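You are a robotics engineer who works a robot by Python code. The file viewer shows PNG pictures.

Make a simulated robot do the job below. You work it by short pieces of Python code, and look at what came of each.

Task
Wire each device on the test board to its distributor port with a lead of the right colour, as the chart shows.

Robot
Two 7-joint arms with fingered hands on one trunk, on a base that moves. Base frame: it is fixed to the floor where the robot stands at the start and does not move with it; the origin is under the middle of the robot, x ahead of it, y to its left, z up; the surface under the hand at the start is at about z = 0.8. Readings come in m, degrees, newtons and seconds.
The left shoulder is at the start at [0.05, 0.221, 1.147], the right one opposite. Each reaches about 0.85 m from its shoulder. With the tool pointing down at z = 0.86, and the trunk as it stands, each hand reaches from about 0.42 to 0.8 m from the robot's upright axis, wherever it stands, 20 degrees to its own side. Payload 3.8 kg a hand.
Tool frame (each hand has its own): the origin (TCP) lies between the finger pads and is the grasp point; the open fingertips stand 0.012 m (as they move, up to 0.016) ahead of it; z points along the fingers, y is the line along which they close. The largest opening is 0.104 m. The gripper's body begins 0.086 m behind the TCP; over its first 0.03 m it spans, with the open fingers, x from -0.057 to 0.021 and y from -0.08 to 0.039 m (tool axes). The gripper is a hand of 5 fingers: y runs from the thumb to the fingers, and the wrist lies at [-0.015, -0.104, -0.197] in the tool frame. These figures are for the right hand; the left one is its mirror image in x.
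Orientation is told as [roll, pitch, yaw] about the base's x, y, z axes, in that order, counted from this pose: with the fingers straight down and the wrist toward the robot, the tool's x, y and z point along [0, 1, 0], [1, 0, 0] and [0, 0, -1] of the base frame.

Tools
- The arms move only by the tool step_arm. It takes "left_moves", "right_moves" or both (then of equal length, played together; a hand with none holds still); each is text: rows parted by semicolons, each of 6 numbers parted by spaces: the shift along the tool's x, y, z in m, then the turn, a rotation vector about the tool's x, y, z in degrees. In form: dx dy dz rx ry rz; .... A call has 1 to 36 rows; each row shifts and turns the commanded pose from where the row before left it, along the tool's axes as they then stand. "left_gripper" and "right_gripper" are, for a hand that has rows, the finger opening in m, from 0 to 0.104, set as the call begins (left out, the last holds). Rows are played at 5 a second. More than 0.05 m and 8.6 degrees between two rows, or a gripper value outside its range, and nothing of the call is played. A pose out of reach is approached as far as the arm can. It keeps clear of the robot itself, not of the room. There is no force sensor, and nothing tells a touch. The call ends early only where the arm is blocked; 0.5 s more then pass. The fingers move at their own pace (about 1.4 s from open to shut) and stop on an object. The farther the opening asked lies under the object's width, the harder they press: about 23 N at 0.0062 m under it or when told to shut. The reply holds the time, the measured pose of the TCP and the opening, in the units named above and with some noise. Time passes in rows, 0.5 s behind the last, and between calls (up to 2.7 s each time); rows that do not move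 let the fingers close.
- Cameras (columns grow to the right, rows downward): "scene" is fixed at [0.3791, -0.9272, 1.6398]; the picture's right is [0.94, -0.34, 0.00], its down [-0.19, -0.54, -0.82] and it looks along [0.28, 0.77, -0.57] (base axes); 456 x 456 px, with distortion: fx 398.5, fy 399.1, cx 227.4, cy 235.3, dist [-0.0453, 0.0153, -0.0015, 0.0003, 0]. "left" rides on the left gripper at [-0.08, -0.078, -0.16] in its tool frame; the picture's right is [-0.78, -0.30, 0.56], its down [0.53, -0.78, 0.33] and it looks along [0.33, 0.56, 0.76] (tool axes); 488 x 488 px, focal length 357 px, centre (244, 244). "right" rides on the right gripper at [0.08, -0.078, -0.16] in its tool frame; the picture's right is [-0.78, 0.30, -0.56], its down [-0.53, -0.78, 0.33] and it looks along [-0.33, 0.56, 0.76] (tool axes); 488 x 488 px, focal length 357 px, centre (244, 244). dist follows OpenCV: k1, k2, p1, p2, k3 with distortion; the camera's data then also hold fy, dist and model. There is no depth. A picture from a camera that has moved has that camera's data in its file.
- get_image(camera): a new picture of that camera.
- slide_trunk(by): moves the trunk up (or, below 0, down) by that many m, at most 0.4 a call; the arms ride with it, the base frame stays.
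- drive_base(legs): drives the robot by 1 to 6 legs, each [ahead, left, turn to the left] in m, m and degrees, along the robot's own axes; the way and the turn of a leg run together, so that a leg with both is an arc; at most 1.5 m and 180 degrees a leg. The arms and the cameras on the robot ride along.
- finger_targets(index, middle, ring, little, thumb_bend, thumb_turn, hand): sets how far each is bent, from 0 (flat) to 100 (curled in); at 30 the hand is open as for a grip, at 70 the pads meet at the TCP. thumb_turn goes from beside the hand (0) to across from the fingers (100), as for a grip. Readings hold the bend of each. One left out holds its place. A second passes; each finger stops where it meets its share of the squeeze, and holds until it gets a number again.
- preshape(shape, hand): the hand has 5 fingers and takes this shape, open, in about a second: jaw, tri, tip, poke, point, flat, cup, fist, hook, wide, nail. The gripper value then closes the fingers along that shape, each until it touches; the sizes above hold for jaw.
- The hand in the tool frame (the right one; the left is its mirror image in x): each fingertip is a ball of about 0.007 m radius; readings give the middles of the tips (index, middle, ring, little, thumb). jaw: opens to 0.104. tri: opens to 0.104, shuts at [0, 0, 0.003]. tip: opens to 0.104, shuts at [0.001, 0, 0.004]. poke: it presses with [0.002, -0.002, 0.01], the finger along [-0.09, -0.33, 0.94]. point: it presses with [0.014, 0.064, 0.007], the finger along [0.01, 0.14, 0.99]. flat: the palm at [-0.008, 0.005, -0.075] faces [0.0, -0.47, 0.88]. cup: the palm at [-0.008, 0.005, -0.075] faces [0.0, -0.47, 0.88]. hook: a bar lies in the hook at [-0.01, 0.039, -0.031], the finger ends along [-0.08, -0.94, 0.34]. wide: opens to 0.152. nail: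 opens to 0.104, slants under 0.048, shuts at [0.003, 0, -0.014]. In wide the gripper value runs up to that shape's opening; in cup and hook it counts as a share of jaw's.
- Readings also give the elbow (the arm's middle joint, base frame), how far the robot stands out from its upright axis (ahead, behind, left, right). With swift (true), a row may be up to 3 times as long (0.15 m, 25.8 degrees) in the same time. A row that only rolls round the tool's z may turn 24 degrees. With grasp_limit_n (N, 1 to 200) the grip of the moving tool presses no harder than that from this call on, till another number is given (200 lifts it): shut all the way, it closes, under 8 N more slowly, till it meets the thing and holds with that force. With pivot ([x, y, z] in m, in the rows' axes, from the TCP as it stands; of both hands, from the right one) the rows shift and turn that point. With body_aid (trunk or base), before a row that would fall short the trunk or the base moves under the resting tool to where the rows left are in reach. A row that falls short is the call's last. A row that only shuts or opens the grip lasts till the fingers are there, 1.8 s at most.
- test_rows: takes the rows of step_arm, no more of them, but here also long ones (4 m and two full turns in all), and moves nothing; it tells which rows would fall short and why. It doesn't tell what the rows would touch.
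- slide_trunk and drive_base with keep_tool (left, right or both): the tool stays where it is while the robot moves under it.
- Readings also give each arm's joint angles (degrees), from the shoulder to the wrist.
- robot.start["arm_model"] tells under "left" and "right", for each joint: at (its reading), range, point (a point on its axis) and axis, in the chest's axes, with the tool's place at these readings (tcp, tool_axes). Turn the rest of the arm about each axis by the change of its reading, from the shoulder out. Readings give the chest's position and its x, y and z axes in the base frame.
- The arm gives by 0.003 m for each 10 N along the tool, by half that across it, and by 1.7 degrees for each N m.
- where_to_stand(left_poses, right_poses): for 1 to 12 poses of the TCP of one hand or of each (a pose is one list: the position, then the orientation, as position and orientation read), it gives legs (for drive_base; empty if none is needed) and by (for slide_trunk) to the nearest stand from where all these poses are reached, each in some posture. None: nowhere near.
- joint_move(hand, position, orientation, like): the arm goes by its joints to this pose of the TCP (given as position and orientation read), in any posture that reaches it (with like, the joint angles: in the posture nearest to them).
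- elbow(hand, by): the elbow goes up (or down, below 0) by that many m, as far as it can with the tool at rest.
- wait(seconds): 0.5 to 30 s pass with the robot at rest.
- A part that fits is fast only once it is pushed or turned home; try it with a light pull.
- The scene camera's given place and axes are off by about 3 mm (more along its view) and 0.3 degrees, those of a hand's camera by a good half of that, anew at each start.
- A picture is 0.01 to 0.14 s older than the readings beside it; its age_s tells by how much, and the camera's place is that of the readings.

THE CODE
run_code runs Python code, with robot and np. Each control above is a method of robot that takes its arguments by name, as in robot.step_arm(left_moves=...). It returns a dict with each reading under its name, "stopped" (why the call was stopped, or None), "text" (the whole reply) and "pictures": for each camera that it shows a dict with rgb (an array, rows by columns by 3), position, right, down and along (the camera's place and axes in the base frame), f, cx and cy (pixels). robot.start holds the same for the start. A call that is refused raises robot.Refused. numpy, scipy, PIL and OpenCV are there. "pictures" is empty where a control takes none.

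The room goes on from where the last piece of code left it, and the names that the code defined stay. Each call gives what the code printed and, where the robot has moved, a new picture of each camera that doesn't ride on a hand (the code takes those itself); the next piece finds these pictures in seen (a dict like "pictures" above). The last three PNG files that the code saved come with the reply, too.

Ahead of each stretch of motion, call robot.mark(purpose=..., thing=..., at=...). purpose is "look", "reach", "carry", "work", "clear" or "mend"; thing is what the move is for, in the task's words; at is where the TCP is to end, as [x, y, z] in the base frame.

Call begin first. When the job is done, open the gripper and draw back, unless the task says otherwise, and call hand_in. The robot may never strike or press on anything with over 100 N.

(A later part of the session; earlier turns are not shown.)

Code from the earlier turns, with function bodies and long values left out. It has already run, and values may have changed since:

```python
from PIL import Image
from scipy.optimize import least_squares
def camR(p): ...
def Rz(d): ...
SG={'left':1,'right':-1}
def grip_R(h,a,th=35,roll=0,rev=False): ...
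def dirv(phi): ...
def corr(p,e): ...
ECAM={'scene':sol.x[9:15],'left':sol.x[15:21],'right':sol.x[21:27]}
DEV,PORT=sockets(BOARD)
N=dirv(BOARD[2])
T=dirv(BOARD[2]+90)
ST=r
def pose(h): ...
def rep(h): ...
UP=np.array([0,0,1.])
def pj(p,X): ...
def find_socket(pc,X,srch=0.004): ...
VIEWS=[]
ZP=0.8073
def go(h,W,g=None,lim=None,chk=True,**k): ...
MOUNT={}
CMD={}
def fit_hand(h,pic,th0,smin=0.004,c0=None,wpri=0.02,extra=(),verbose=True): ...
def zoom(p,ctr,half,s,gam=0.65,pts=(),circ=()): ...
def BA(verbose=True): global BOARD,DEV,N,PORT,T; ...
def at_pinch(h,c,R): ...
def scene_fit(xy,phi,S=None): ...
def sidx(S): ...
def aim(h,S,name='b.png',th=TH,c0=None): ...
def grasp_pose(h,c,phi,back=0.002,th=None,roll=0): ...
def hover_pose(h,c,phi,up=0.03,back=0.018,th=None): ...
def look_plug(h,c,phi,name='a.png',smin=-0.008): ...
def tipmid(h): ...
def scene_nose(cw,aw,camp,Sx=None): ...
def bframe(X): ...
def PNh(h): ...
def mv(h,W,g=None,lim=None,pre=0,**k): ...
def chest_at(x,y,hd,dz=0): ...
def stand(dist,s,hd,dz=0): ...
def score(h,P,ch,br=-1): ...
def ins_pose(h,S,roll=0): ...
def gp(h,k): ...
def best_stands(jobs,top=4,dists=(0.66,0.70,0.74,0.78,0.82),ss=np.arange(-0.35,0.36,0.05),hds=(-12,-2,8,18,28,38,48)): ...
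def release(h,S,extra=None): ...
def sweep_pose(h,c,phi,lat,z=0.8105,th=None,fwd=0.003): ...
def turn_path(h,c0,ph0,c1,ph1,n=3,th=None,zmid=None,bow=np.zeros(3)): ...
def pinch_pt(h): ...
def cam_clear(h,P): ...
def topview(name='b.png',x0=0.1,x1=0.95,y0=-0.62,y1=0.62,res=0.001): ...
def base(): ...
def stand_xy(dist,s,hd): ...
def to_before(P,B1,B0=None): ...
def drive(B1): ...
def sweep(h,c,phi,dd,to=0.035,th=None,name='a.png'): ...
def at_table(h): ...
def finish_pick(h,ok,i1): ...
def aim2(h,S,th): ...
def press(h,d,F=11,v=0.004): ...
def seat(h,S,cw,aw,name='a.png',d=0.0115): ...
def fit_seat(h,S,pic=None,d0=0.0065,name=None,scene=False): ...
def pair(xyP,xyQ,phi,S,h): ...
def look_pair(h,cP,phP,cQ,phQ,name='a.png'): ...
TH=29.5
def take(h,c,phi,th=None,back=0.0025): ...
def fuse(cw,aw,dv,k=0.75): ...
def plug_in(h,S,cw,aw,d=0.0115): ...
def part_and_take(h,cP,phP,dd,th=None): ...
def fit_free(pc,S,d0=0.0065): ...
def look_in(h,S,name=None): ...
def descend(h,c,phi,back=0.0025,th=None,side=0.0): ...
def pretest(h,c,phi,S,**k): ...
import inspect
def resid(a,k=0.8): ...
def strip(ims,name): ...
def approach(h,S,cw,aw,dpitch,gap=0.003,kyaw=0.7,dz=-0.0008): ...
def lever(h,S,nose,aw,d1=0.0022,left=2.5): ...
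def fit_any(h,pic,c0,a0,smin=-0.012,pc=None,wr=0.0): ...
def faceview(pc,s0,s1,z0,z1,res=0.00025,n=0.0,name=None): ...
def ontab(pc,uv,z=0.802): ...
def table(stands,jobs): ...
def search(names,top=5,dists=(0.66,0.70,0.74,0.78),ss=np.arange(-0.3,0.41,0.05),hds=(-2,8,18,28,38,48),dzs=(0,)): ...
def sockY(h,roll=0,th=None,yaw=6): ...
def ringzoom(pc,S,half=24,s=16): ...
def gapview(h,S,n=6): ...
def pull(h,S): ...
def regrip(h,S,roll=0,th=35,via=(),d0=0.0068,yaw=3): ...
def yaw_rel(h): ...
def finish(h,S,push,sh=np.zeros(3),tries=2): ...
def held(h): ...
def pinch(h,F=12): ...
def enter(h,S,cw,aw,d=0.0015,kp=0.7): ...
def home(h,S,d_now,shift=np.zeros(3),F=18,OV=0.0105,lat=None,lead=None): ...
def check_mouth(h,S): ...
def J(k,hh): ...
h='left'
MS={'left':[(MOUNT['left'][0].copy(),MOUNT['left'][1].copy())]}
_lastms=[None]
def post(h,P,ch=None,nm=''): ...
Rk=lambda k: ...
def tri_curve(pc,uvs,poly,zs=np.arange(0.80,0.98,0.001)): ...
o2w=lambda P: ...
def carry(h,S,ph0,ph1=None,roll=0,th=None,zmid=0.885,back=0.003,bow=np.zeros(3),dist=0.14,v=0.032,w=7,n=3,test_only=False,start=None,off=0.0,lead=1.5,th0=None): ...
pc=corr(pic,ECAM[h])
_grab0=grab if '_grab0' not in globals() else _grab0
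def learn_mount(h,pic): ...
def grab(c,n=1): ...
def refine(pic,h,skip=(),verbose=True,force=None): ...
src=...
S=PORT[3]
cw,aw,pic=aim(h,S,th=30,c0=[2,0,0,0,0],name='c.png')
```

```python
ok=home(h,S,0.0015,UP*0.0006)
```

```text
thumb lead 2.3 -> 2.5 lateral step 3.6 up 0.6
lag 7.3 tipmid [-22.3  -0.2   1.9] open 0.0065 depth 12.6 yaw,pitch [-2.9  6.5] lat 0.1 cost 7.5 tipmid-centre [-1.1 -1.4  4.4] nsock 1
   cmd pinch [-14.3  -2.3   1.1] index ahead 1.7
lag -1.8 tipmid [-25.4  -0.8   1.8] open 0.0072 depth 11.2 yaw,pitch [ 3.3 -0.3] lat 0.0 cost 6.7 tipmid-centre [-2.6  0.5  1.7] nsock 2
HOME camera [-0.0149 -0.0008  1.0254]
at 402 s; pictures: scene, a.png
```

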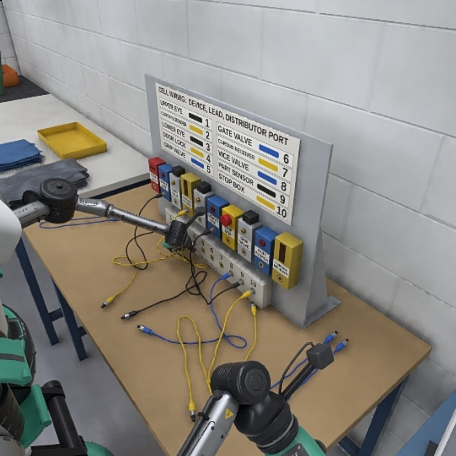

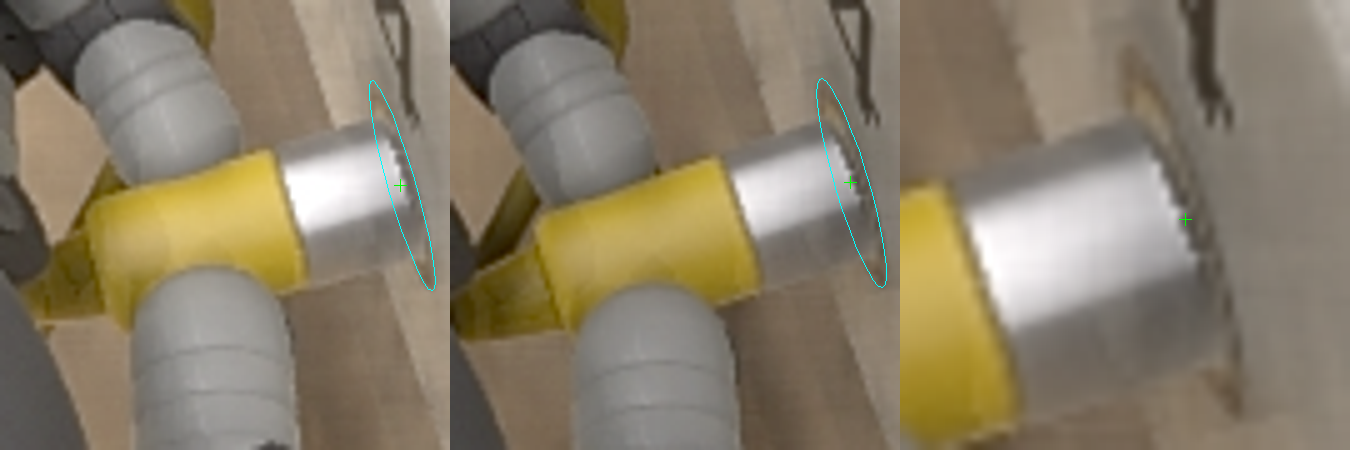

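```python
release(h,S)
Sx=topview('b.png',x0=0.15,x1=0.75,y0=-0.2,y1=0.55,res=0.0006)
c,phi,v=scene_fit([0.32,0.02],-70,Sx);print(c,phi,v);rep(h)
```

```text
[0.3411 0.0083 0.8073] -136.2589032097272 2.651953714495514
left p [0.6048, 0.131, 0.8752] o [-30.2, 0.3, 110.8] open 0.0191 q [99.1, 40.4, -109.1, 82.2, 48.9, -87.1, 156.8] elbow [0.244, 0.1076, 1.1381] t 404.5
at 405 s; pictures: scene, b.png
```

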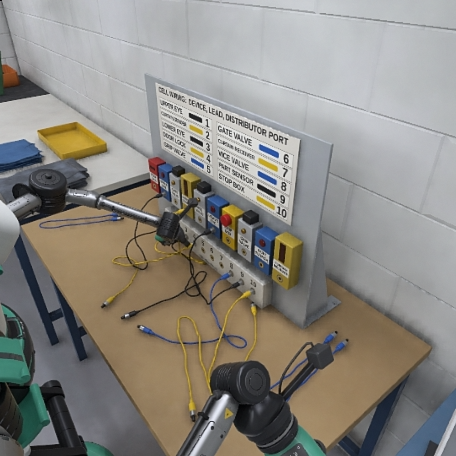

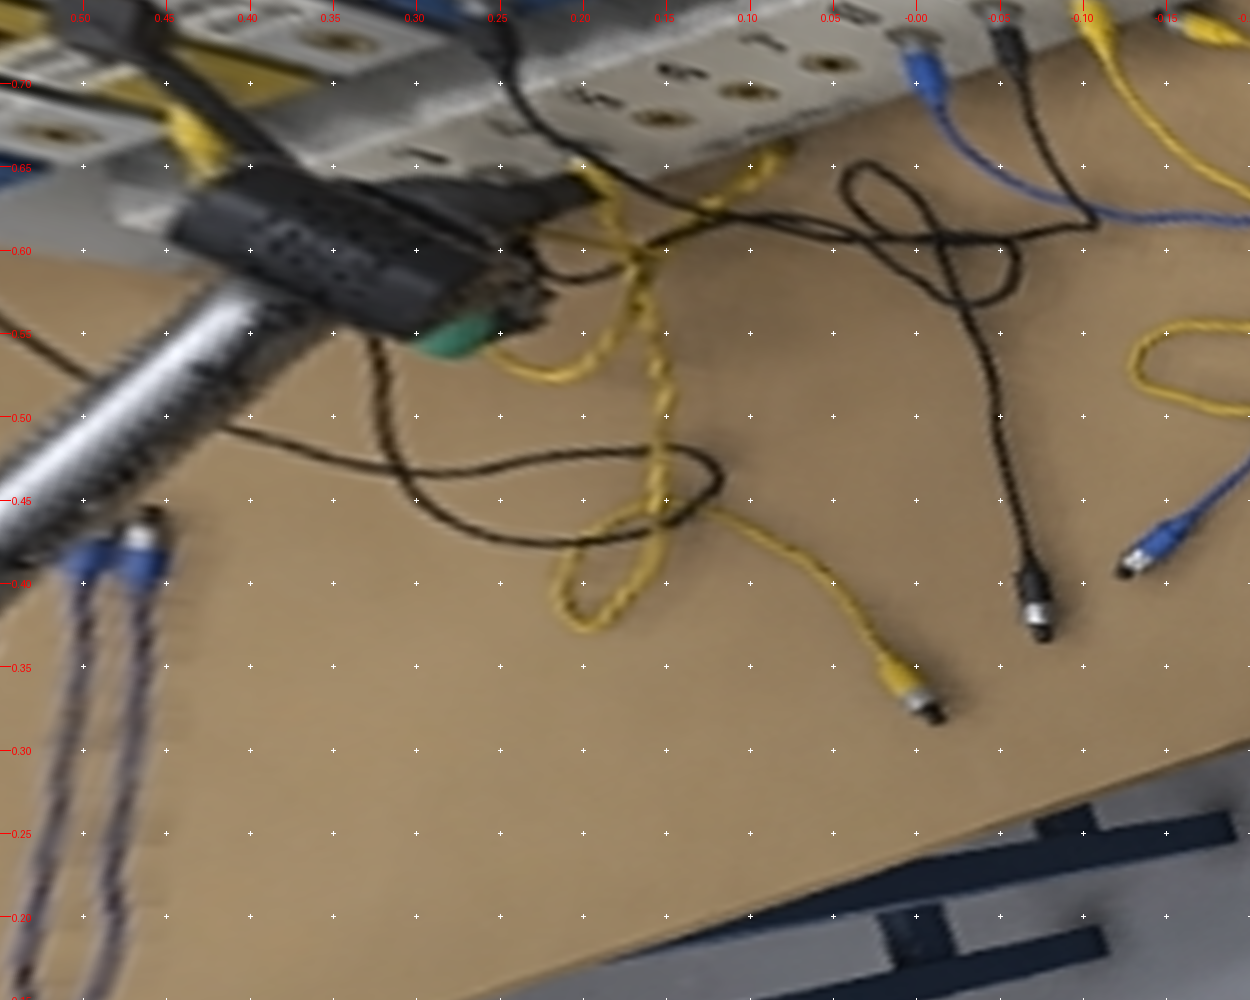

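```python
def reach_to(h,c,phi,thing,ph0=None,zmid=0.90,n=2,back=0.07,bow=np.zeros(3),th=None,end=None,g=0.023,lim=6):
    p0=pinch_pt(h);a0=CMD[h][1][:,0]*(-SG[h]);f0=np.degrees(np.arctan2(a0[1],a0[0]));ph0=f0 if ph0 is None else ph0
    robot.mark(purpose='reach',thing=thing,at=grasp_pose(h,c,phi)[0].tolist())
    k=0.1*np.clip(100/max(abs(phi-ph0),1),0,1)
    W=[at_pinch(h,p0-N*back+UP*0.008,grip_R(h,dirv(ph0+(phi-ph0)*k),th=TH+1))]+turn_path(h,p0-N*(back+0.02),ph0+(phi-ph0)*k,c,phi,n,zmid=zmid,bow=bow)+[end or hover_pose(h,c,phi,th=th)]
    go(h,W,g=g,lim=lim,v=0.045,w=8.3,blend=0.05)
post(h,grasp_pose(h,c,phi))
reach_to(h,c,phi,'free plug of the yellow lead in port 4',zmid=0.895)
c,phi,pic=look_plug(h,c,phi);Image.fromarray(pic['rgb']).resize((976,976),Image.BICUBIC).save('b.png')
```

```text
left 480
   br -1 psi -144 [ 118   -2  146  101 -104  -80 -132] elbow [ 0.33 -0.04  1.22] mg 1
   br -1 psi -111 [  99  -21  123  101  -81 -104 -133] elbow [ 0.35 -0.12  1.13] mg 2
   br -1 psi 48 [  7  42   3 101  89 -95 -40] elbow [0.03 0.08 0.93] mg 20
   br -1 psi 81 [ 15  69 -23 101 113 -72 -44] elbow [0.03 0.16 1.03] mg 43
   br -1 psi 114 [ 110   76 -135  101  143  -53  -61] elbow [0.08 0.18 1.14] mg 12
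   br -1 psi 168 [ -47  146   -9  101 -147  -52 -110] elbow [0.22 0.1  1.26] mg 1
   br 1 psi -144 [118  -2 146 101  76  80  48] elbow [ 0.33 -0.04  1.22] mg 1
   br 1 psi -108 [ 97 -22 120 101 102 106  48] elbow [ 0.34 -0.13  1.12] mg 1
   br 1 psi 54 [  7  47   0 101 -87  91 140] elbow [0.02 0.1  0.94] mg 24
   br 1 psi 90 [ 27  75 -40 101 -60  66 133] elbow [0.04 0.17 1.06] mg 39
   br 1 psi 123 [-56 110  26 101 -26  49 112] elbow [0.1  0.18 1.17] mg 10
   br 1 psi 159 [-46 139  -4 101  22  49  77] elbow [0.19 0.12 1.25] mg 8
test left 23 every row is in reach
err [ 0.7  0.  -0. ] 0.23
left p [0.3535, 0.0185, 0.8229] o [-29.6, -0.2, -46.2] open 0.0223 q [98.8, 78.3, -117.5, 99.1, 138.4, -59.4, -55.3] elbow [0.066, 0.1796, 1.1367] t 409.5
plug [0.3416 0.0035 0.8073] -141.1 cost 5.4 moved [ 0.5 -4.8  0. ] -4.8 cmd-hand [-1.1  1.6  0.1]
at 410 s; pictures: scene, a.png, b.png
```

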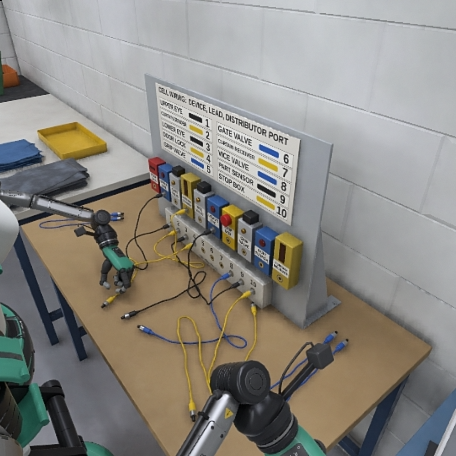

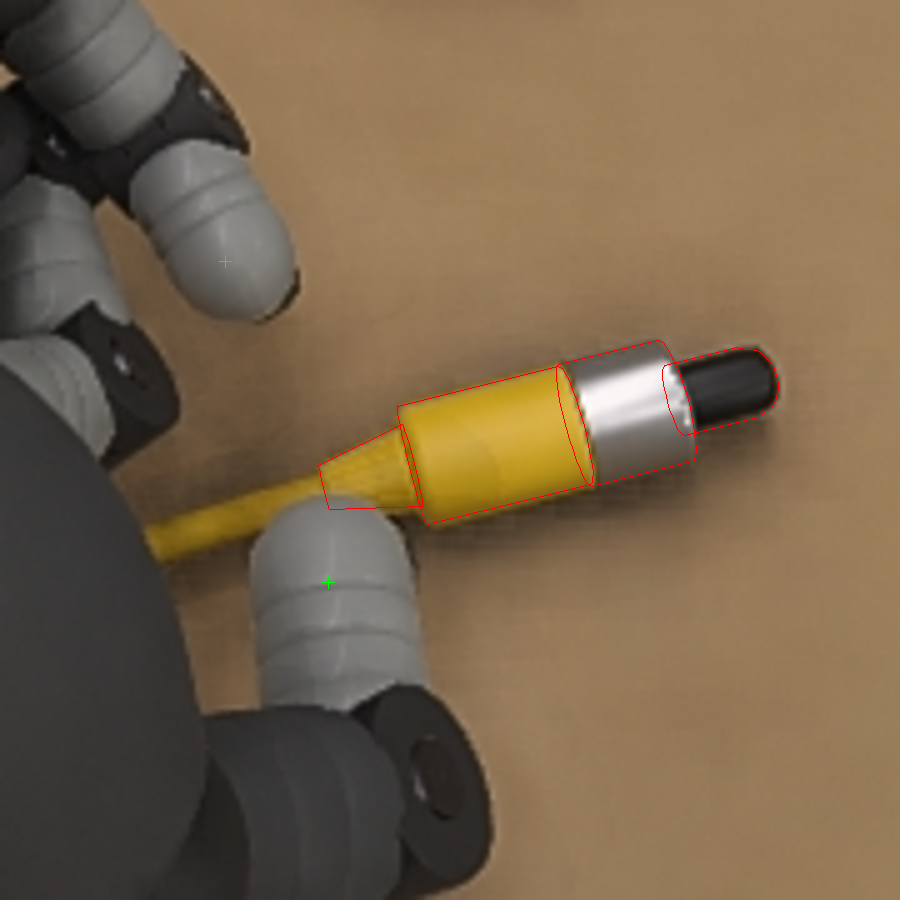

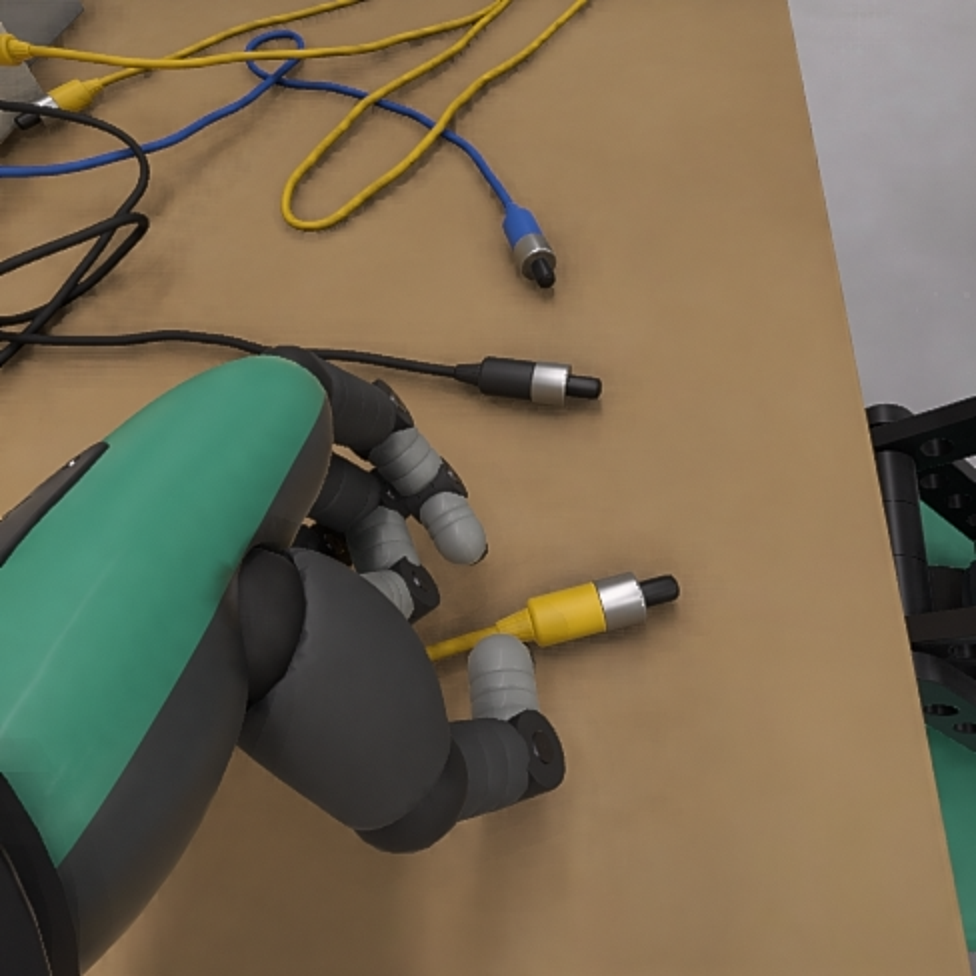

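```python
S=DEV[0]
ok=finish_pick(h,*descend(h,c,phi))
if ok:
    ok=carry(h,S,phi,th=29.5,zmid=0.895,dist=0.15,n=3,bow=-N*0.07+T*0.02)
    if ok: cw,aw,pic,dv=aim2(h,S,29.5);Image.fromarray(pic['rgb']).resize((976,976),Image.BICUBIC).save('b.png')
```

```text
left tips tool [-0.0012  0.0176 -0.0137] [-0.0026 -0.0194 -0.0147] base [ 0.3544 -0.0062  0.8068] [0.3306 0.0222 0.8082] bend [72.0, 93.0, 95.0, 96.0, 50.0, 100.0] open 0.0223
pinch height 0.8082
left tips tool [-0.003   0.012  -0.0131] [-0.003  -0.0144 -0.0145] base [ 0.3497 -0.0031  0.8071] [0.3335 0.0179 0.8083] bend [74.0, 93.0, 95.0, 96.0, 50.0, 100.0] open 0.0126
picked True
test left 32 every row is in reach
err [ 0.1 -0.7 -0.4] 0.1
left p [0.5281, 0.367, 0.9505] o [-29.5, 0.1, 109.9] open 0.0088 q [96.9, 65.1, -92.7, 73.5, 45.5, -73.5, 122.6] elbow [0.1385, 0.1694, 1.1381] t 418.7
left tips tool [-0.0031  0.0106 -0.0141] [-0.0031 -0.0142 -0.0156] base [0.5205 0.3755 0.9643] [0.5282 0.352  0.9656] bend [74.0, 100.0, 100.0, 100.0, 50.0, 100.0] open 0.0088
sockets [0] cam fix [ 1.5 -0.  -0.2  0.  -0.6  0. ] res [[0.1, -0.0]]
in hand: along,lat,up,pitch,yaw [ 2.08 -0.33  0.14 -6.35  0.69] cost 7.85 nose tool [-0.0362 -0.001  -0.0004]
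target seen True nose rel (n,left,up) [-10.8  -1.    3.8] axis left,up [2.2 6.4] hand-cmd [ 0.3 -1.8 -0.3]
scene: blob off px [0.67 0.24] -> along ray mm 3.36 J 0.15
at 419 s; pictures: scene, a.png, c.png, b.png
```

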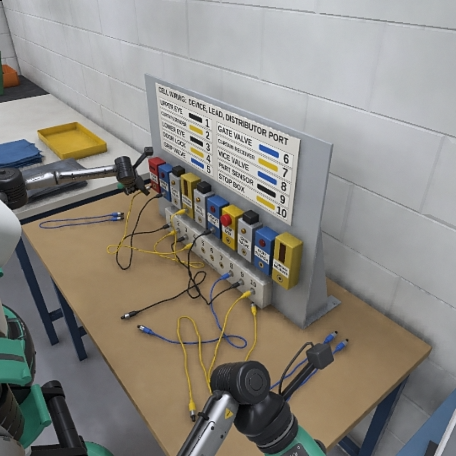

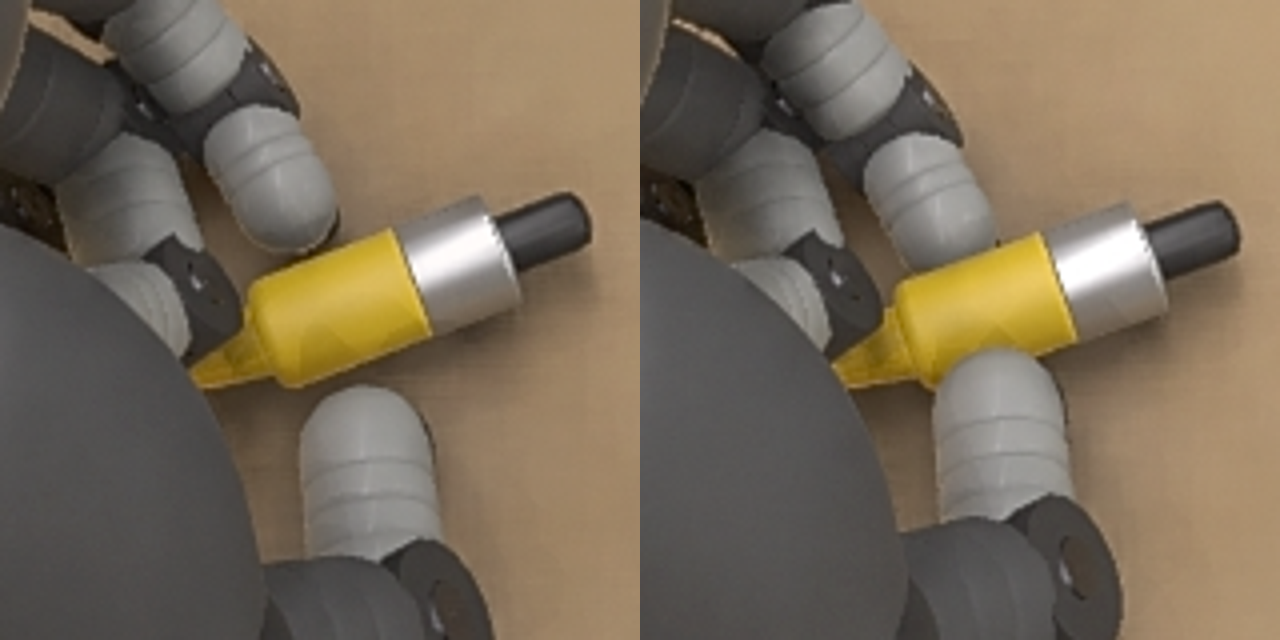

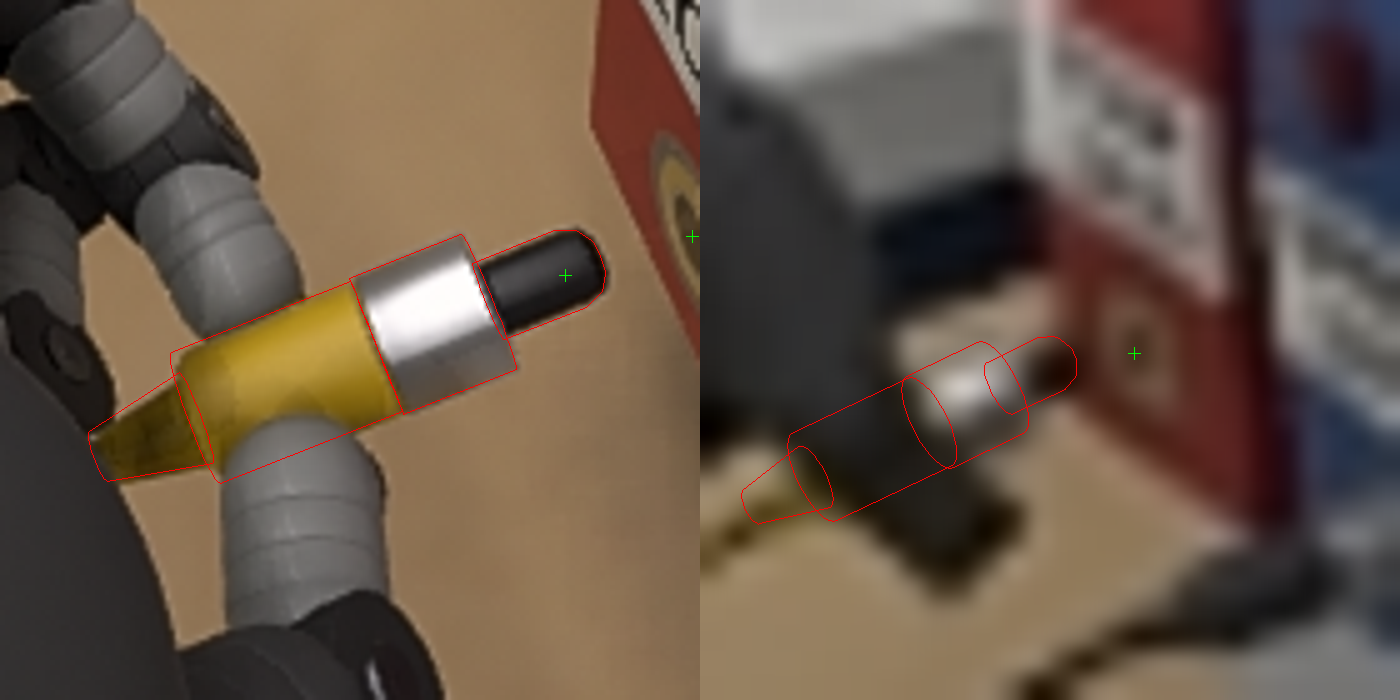

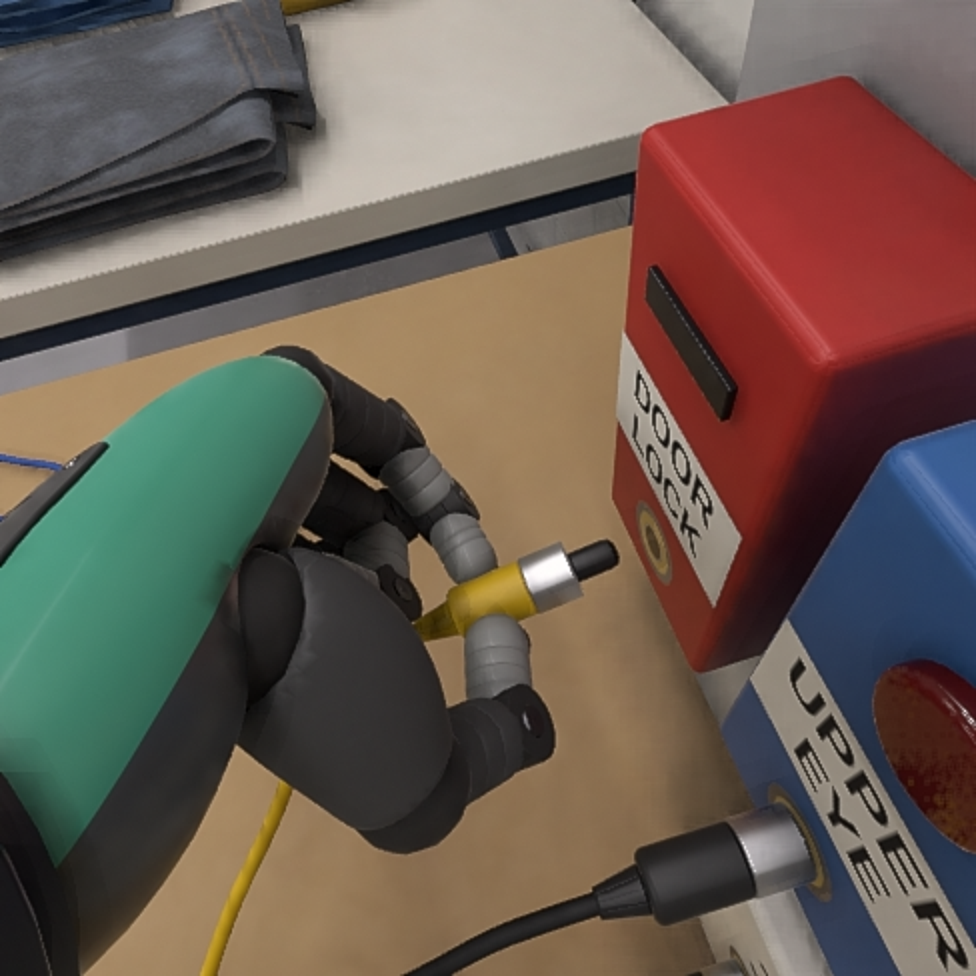

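```python
src=inspect.getsource(fit_hand).replace("(y[2]/1.0)**2","((y[2]+1.6)/0.6)**2");exec(src)
cw,aw,pic=aim(h,S,th=29.5,c0=[2,0,-1.5,-4,0],name='c.png');VIEWS.pop();dv=scene_nose(cw,aw,pic['position'])
dv=dv*min(1,0.0012/np.linalg.norm(dv));cw,aw=fuse(cw,aw,dv*0.6)
a2,d=enter(h,S,cw,aw)
```

```text
sockets [0] cam fix [ 1.5 -0.  -0.2 -0.  -0.6  0. ] res [[0.1, -0.0]]
in hand: along,lat,up,pitch,yaw [ 2.52  0.66 -1.84 -8.19 -0.13] cost 7.59 nose tool [-0.036  -0.0005  0.0005]
target seen True nose rel (n,left,up) [-10.5  -0.5   2.9] axis left,up [1.4 8.2] hand-cmd [ 0.3 -1.8 -0.3]
scene: blob off px [0.64 0.07] -> along ray mm 2.36 J 0.15
pitch share 0.7 lead 0.5 axis after [0.7 2.3] camera at seat [ 0.0018 -0.2512  1.1368]
no sockets seen lag -1.6 tipmid [-33.8   0.3   1.2] open 0.0088 no sockets seen depth 2.3 yaw,pitch [-2.2  4.1] lat 0.1 cost 13.2 tipmid-centre [-2.2 -1.   3.4] nsock 0
no sockets seen
at 420 s; pictures: scene, c.png, a.png
```

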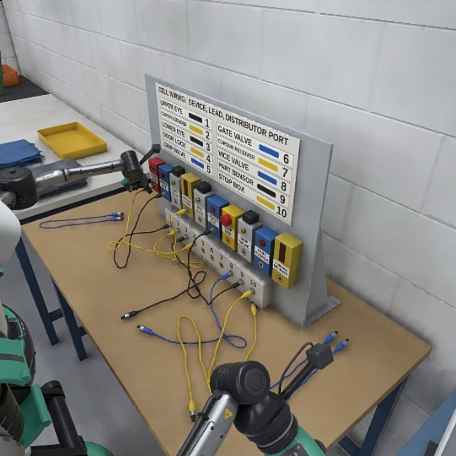

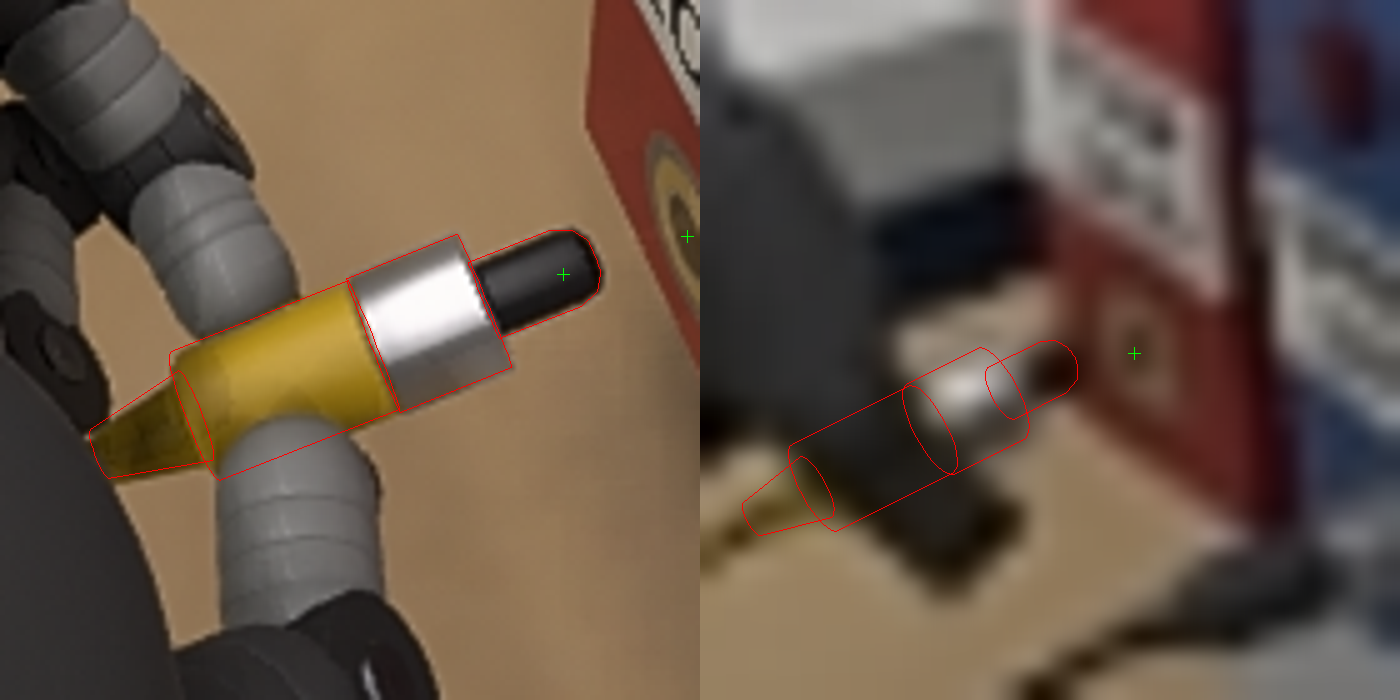

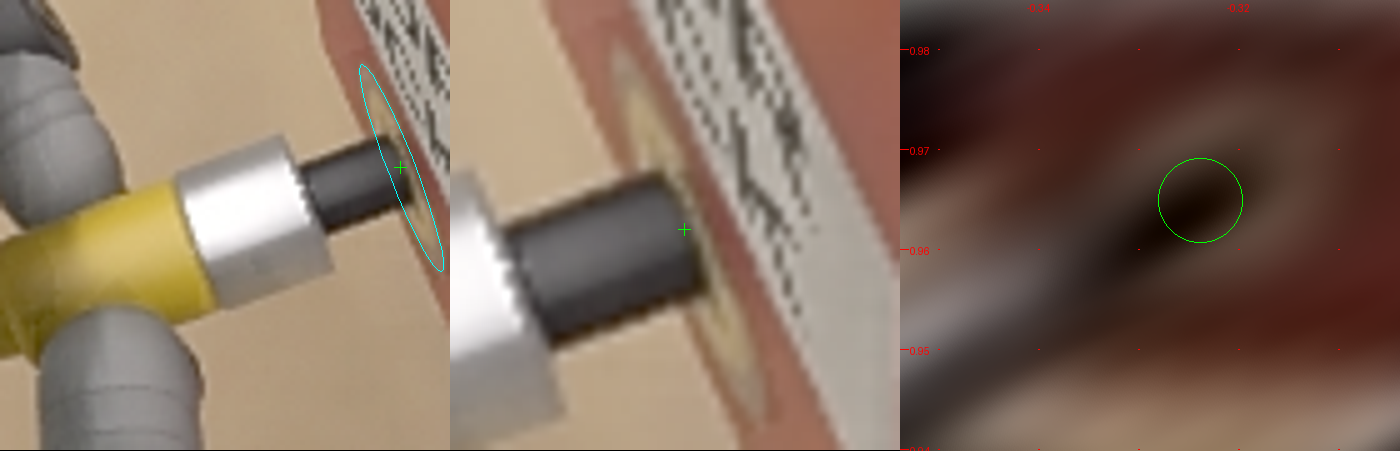

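```python
ok=home(h,S,0.0022,UP*0.001,OV=0.0095)
```

```text
thumb lead 0.5 -> 2.5 lateral step 3.2 up 1.0
no sockets seen lag 6.3 tipmid [-23.9  -0.6   2.4] open 0.0084 no sockets seen depth 10.8 yaw,pitch [-0.5  0.2] lat 0.2 cost 21.3 tipmid-centre [-0.6 -1.   2.5] nsock 0
   cmd pinch [-16.6  -2.3   2. ] index ahead 1.8
no sockets seen lag 6.3 tipmid [-21.4  -0.5   1.5] open 0.0083 no sockets seen depth 13.1 yaw,pitch [-3.5  9.7] lat 0.1 cost 22.3 tipmid-centre [-0.8 -1.9  5. ] nsock 0
   cmd pinch [-14.   -2.7   1.5] index ahead 1.8
no sockets seen lag -2.0 tipmid [-23.9  -0.2   0.5] open 0.0082 no sockets seen depth 11.1 yaw,pitch [1.1 2.4] lat -0.0 cost 16.8 tipmid-centre [-1.   0.3  1.5] nsock 0
HOME camera [ 0.0041 -0.2388  1.1553]
at 424 s; pictures: scene, a.png
```

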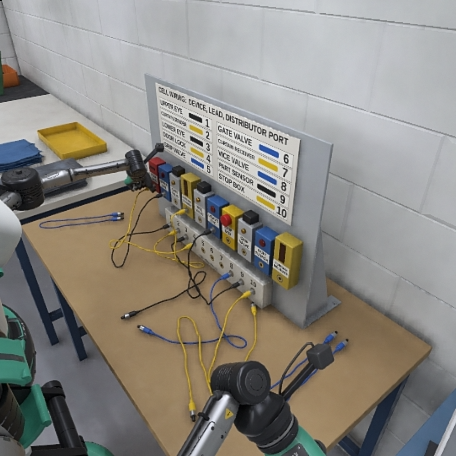

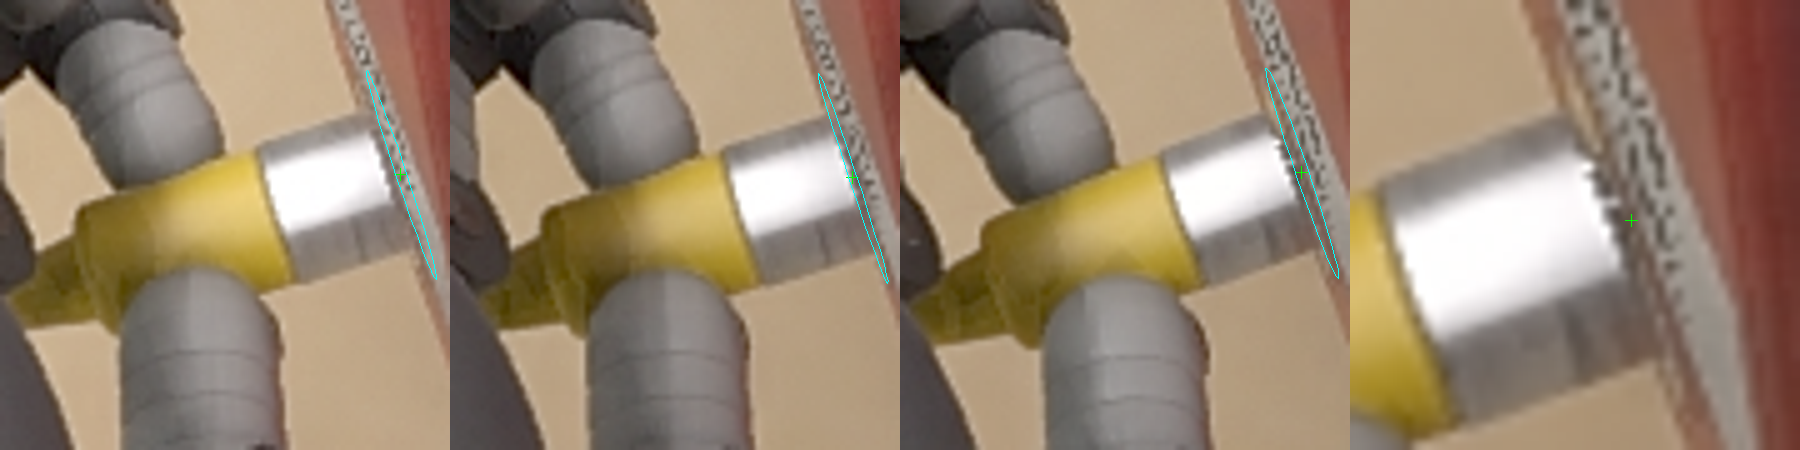

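```python
release(h,S)
Sx=topview('b.png',x0=0.15,x1=0.75,y0=-0.15,y1=0.62,res=0.0006)
cP,phP,cQ,phQ,dd=pair((0.415,0.462),(0.42,0.497),-3,Sx,'left');rep(h)
Pw=sweep_pose(h,cP,phP,dd/2,z=0.845);post(h,Pw)
pic=grab(h,2);Image.fromarray(pic['rgb']).resize((976,976),Image.BICUBIC).save('a.png')
```

```text
[0.4125 0.4658 0.8073] -3.6 8.5 [0.4181 0.4974 0.8073] -14.7 6.2 spacing 0.0319
left p [0.5257, 0.3675, 0.9903] o [-24.1, 0.0, 110.9] open 0.0193 q [100.3, 61.5, -89.0, 68.0, 47.9, -81.7, 113.5] elbow [0.1541, 0.1629, 1.1466] t 426.4
 left 480
   br -1 psi -165 [129  33 146  76 -79 -16 -51] elbow [0.22 0.11 1.24] mg 1
   br -1 psi -93 [ 90   7 102  76 -46 -53 -18] elbow [0.31 0.02 1.1 ] mg 30
   br -1 psi -21 [ 46  17  54  76  -5 -71  23] elbow [0.2  0.04 0.94] mg 40
   br -1 psi 51 [ 15  55  15  76  37 -59  65] elbow [0.04 0.13 0.99] mg 56
   br -1 psi -171 [-48 144 -31  76 -81 -13 -53] elbow [0.21 0.12 1.25] mg 3
   br -1 psi 177 [-43 137 -25  76 -86  -6 -58] elbow [0.18 0.13 1.25] mg 10
   br 1 psi -165 [129  33 146  76 101  16 129] elbow [0.22 0.11 1.24] mg 1
   br 1 psi -111 [101  11 114  76 125  45 153] elbow [0.31 0.03 1.14] mg 19
   br 1 psi 24 [  25   39   29   76 -158   67 -130] elbow [0.09 0.1  0.94] mg 6
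   br 1 psi 78 [  11   72   -2   76 -129   48 -101] elbow [0.02 0.16 1.05] mg 35
   br 1 psi 114 [ -44   98   26   76 -112   30  -85] elbow [0.04 0.18 1.15] mg 22
   br 1 psi 168 [-40 132 -20  76  85   0 123] elbow [0.15 0.14 1.24] mg 15
at 426 s; pictures: scene, b.png, a.png
```

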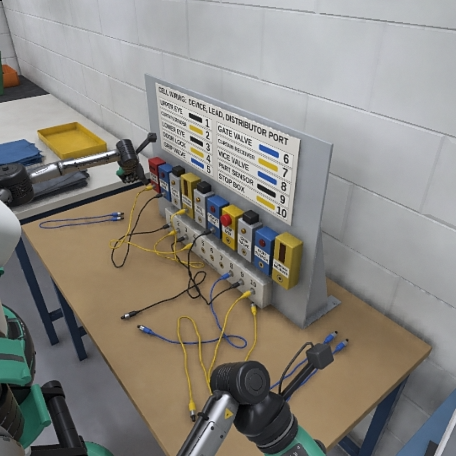

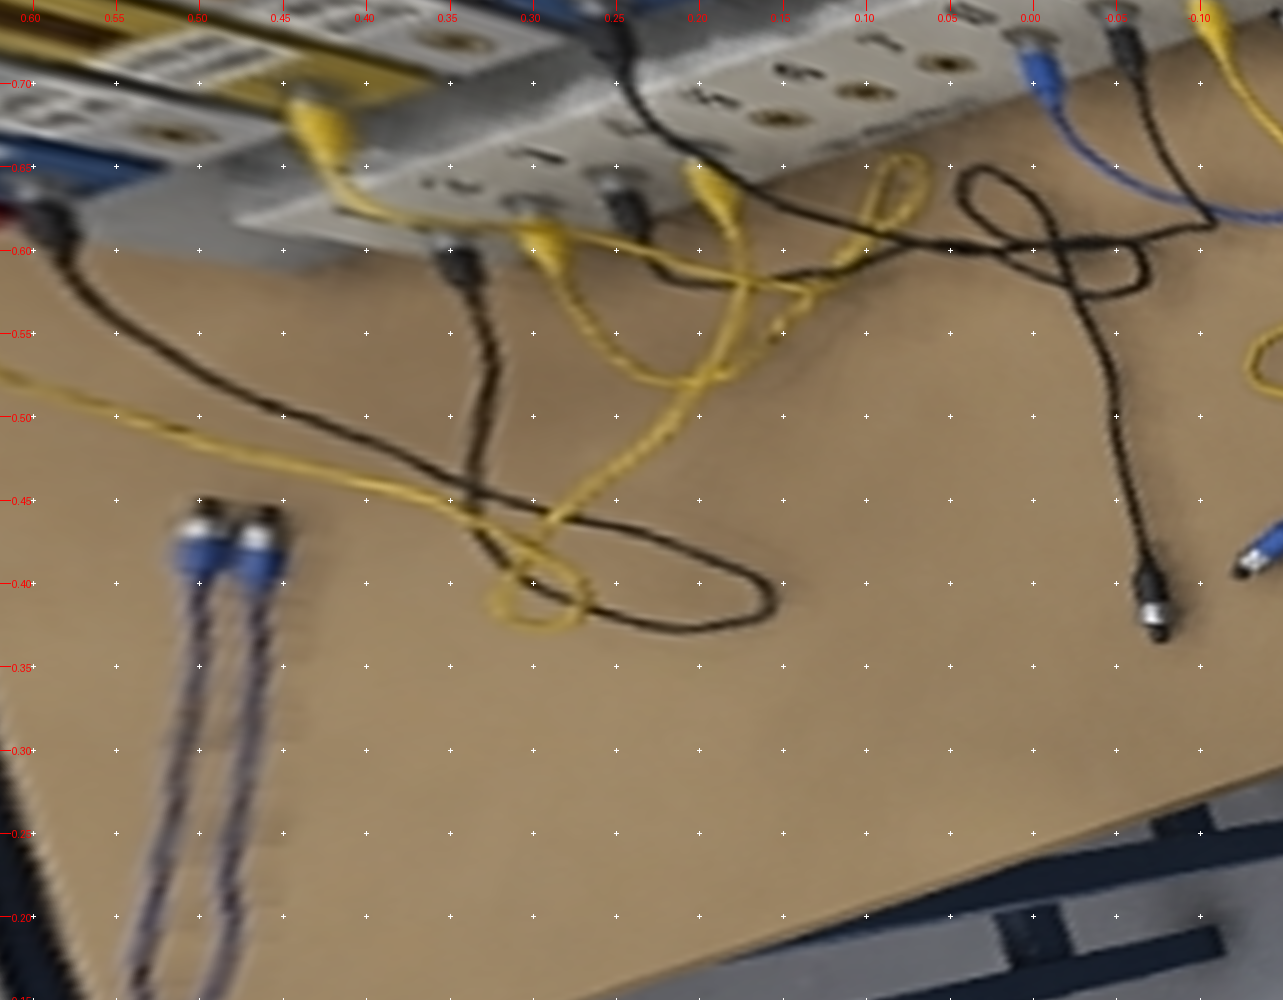

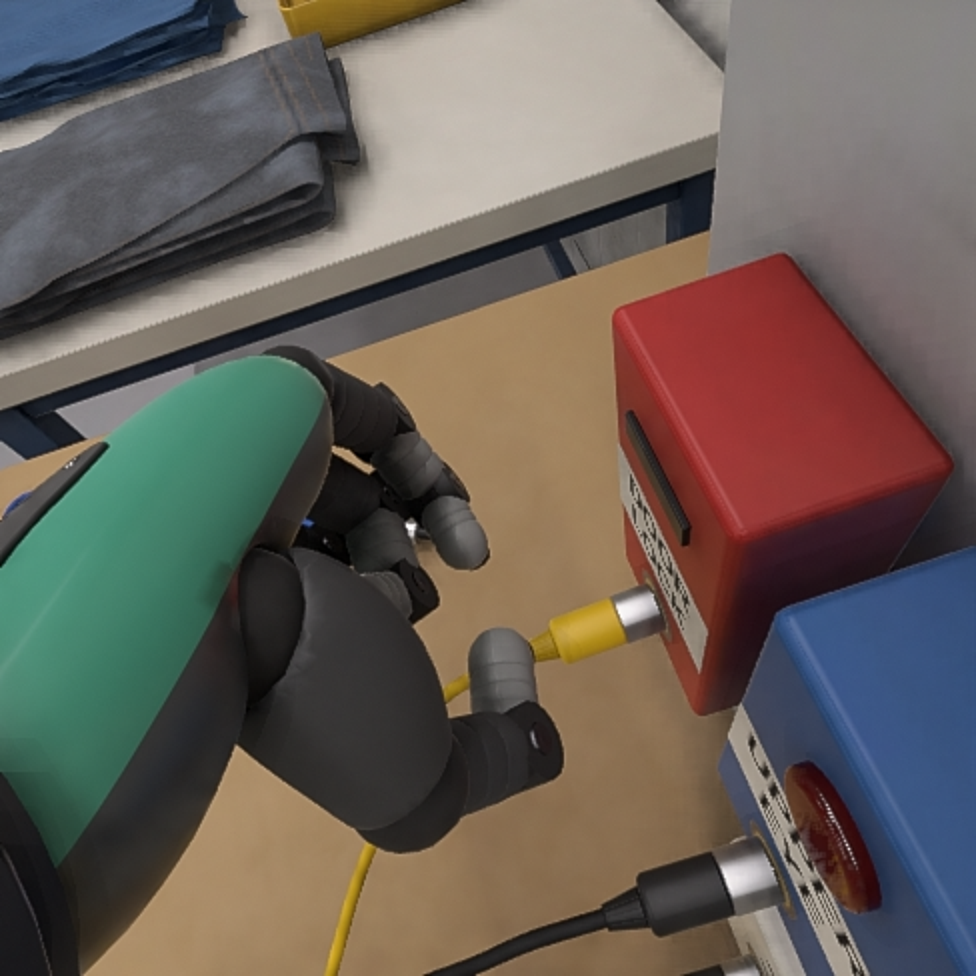

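```python
cP=np.array([0.415,0.462,ZP]);phP=-3;cQ=np.array([0.42,0.496,ZP]);phQ=-3
Pw=sweep_pose(h,cP,phP,0.017,z=0.845)
robot.mark(purpose='reach',thing='blue lead for port 6',at=grasp_pose(h,cP,phP)[0].tolist())
p,R=CMD[h]
go(h,[(p-N*0.07+T*0.04+UP*0.0,Rz(-8)@grip_R(h,dirv(21),th=27)),(Pw[0]+UP*0.06-dirv(phP)*0.005,Pw[1]),Pw],g=0.104,lim=10,v=0.04,w=8,blend=0.04)
cP,phP,dd=look_pair(h,cP,phP,cQ,phQ);pic=grab(h,1);Image.fromarray(pic['rgb']).resize((976,976),Image.BICUBIC).save('b.png')
```

```text
test left 9 every row is in reach
err [-1.   0.8 -0.9] 0.24
left p [0.4137, 0.4231, 0.8502] o [-29.3, 4.1, 87.1] open 0.0993 q [85.1, 85.6, -96.5, 75.5, 62.5, -35.7, 93.3] elbow [0.03, 0.1798, 1.1273] t 428.7
plug [0.41   0.4614 0.8073] -8.7 cost 6.7 moved [-5.  -0.6  0. ] -5.7 cmd-hand [ 1.  -0.8  1. ]
neighbour [0.4152 0.4959 0.8073] -7.1 9.8 spacing 0.0349
at 429 s; pictures: scene, a.png, b.png
```

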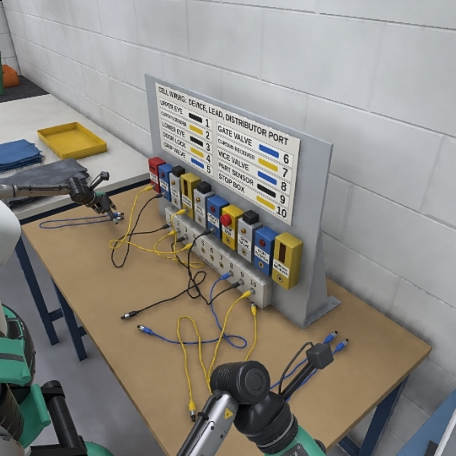

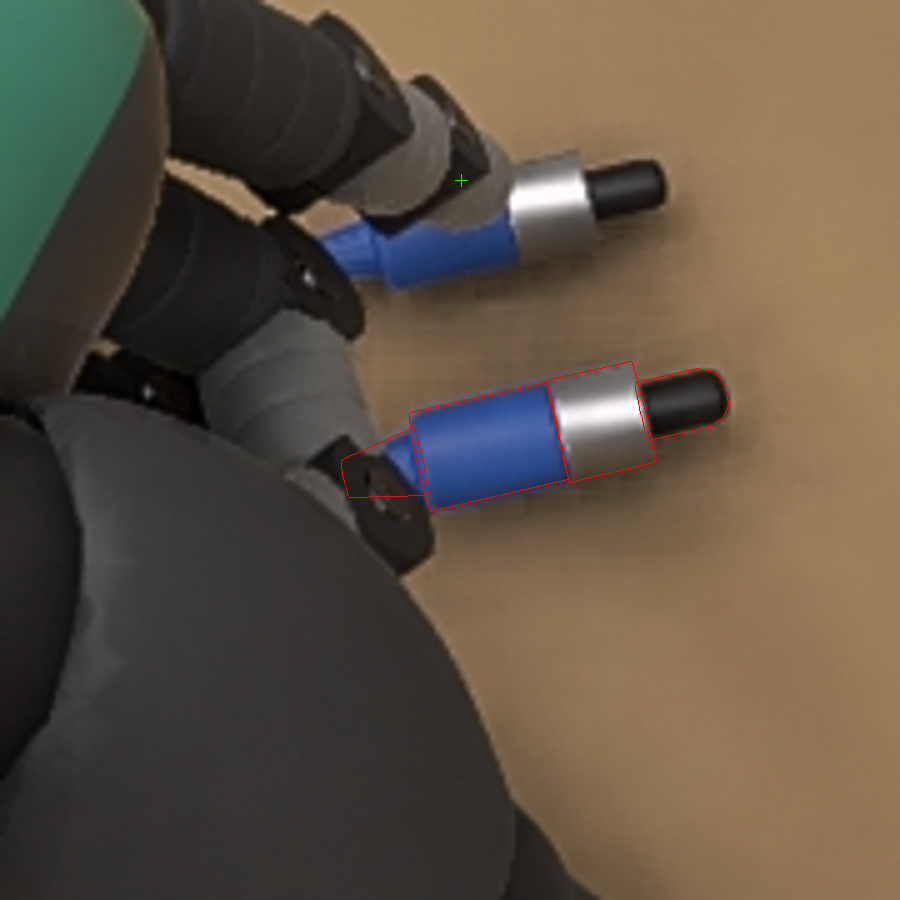

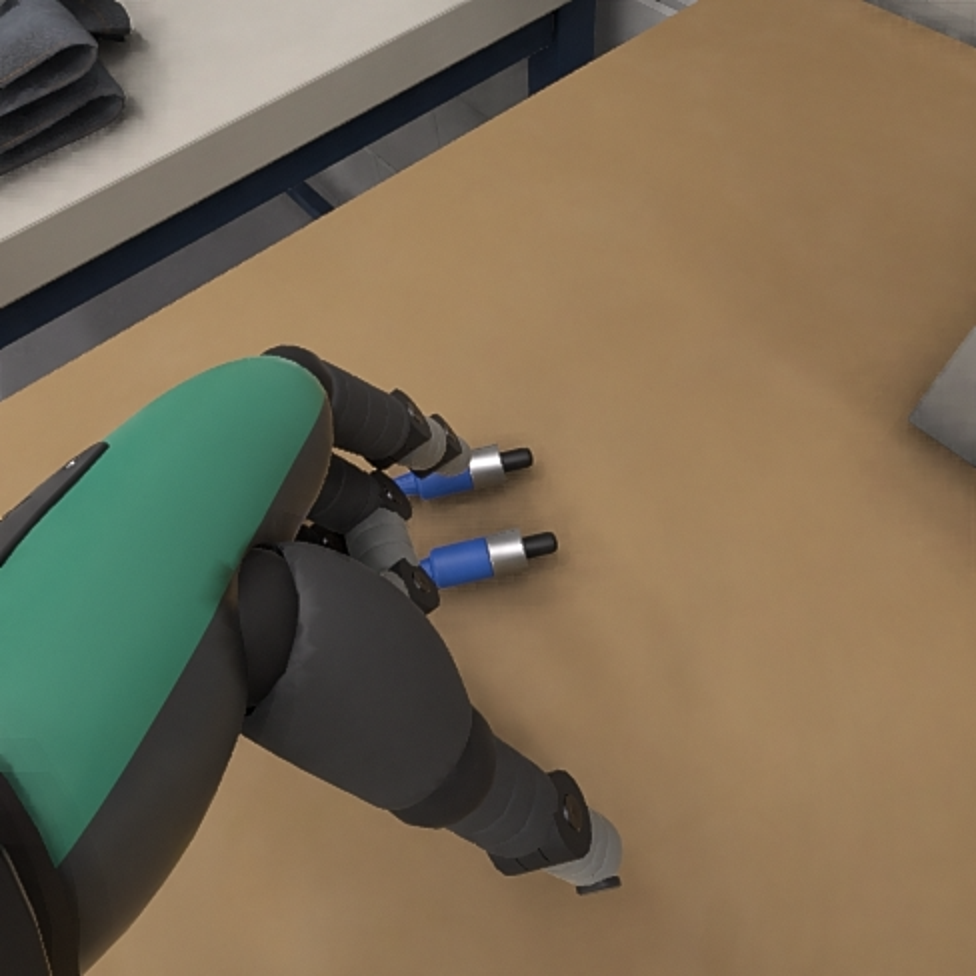

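```python
ok,phi=part_and_take(h,cP,phP,0.034);rep(h)
```

```text
reading-cmd [ 0.4 -0.5 -0.9]
plug [0.4109 0.4611 0.8073] -8.6 cost 5.0 moved [-0.1  0.6  0. ] 0.1 cmd-hand [-1.1  0.7  0.6]
left tips tool [-0.0031  0.0153 -0.015 ] [-0.0018 -0.0211 -0.0154] base [0.4102 0.4772 0.8089] [0.4033 0.4414 0.8087] bend [73.0, 96.0, 98.0, 99.0, 50.0, 100.0] open 0.0237
pinch height 0.8083
left tips tool [-0.0042  0.0118 -0.0124] [-0.0024 -0.015  -0.0155] base [0.4124 0.4746 0.807 ] [0.4054 0.4486 0.8088] bend [74.0, 93.0, 95.0, 96.0, 50.0, 100.0] open 0.0121
picked True
left p [0.4131, 0.4626, 0.7941] o [-29.5, 0.0, 81.4] open 0.0121 q [79.4, 76.4, -103.0, 56.9, 77.6, -18.1, 76.9] elbow [0.0699, 0.1759, 1.1067] t 432.8
at 433 s; pictures: scene, b.png, a.png
```

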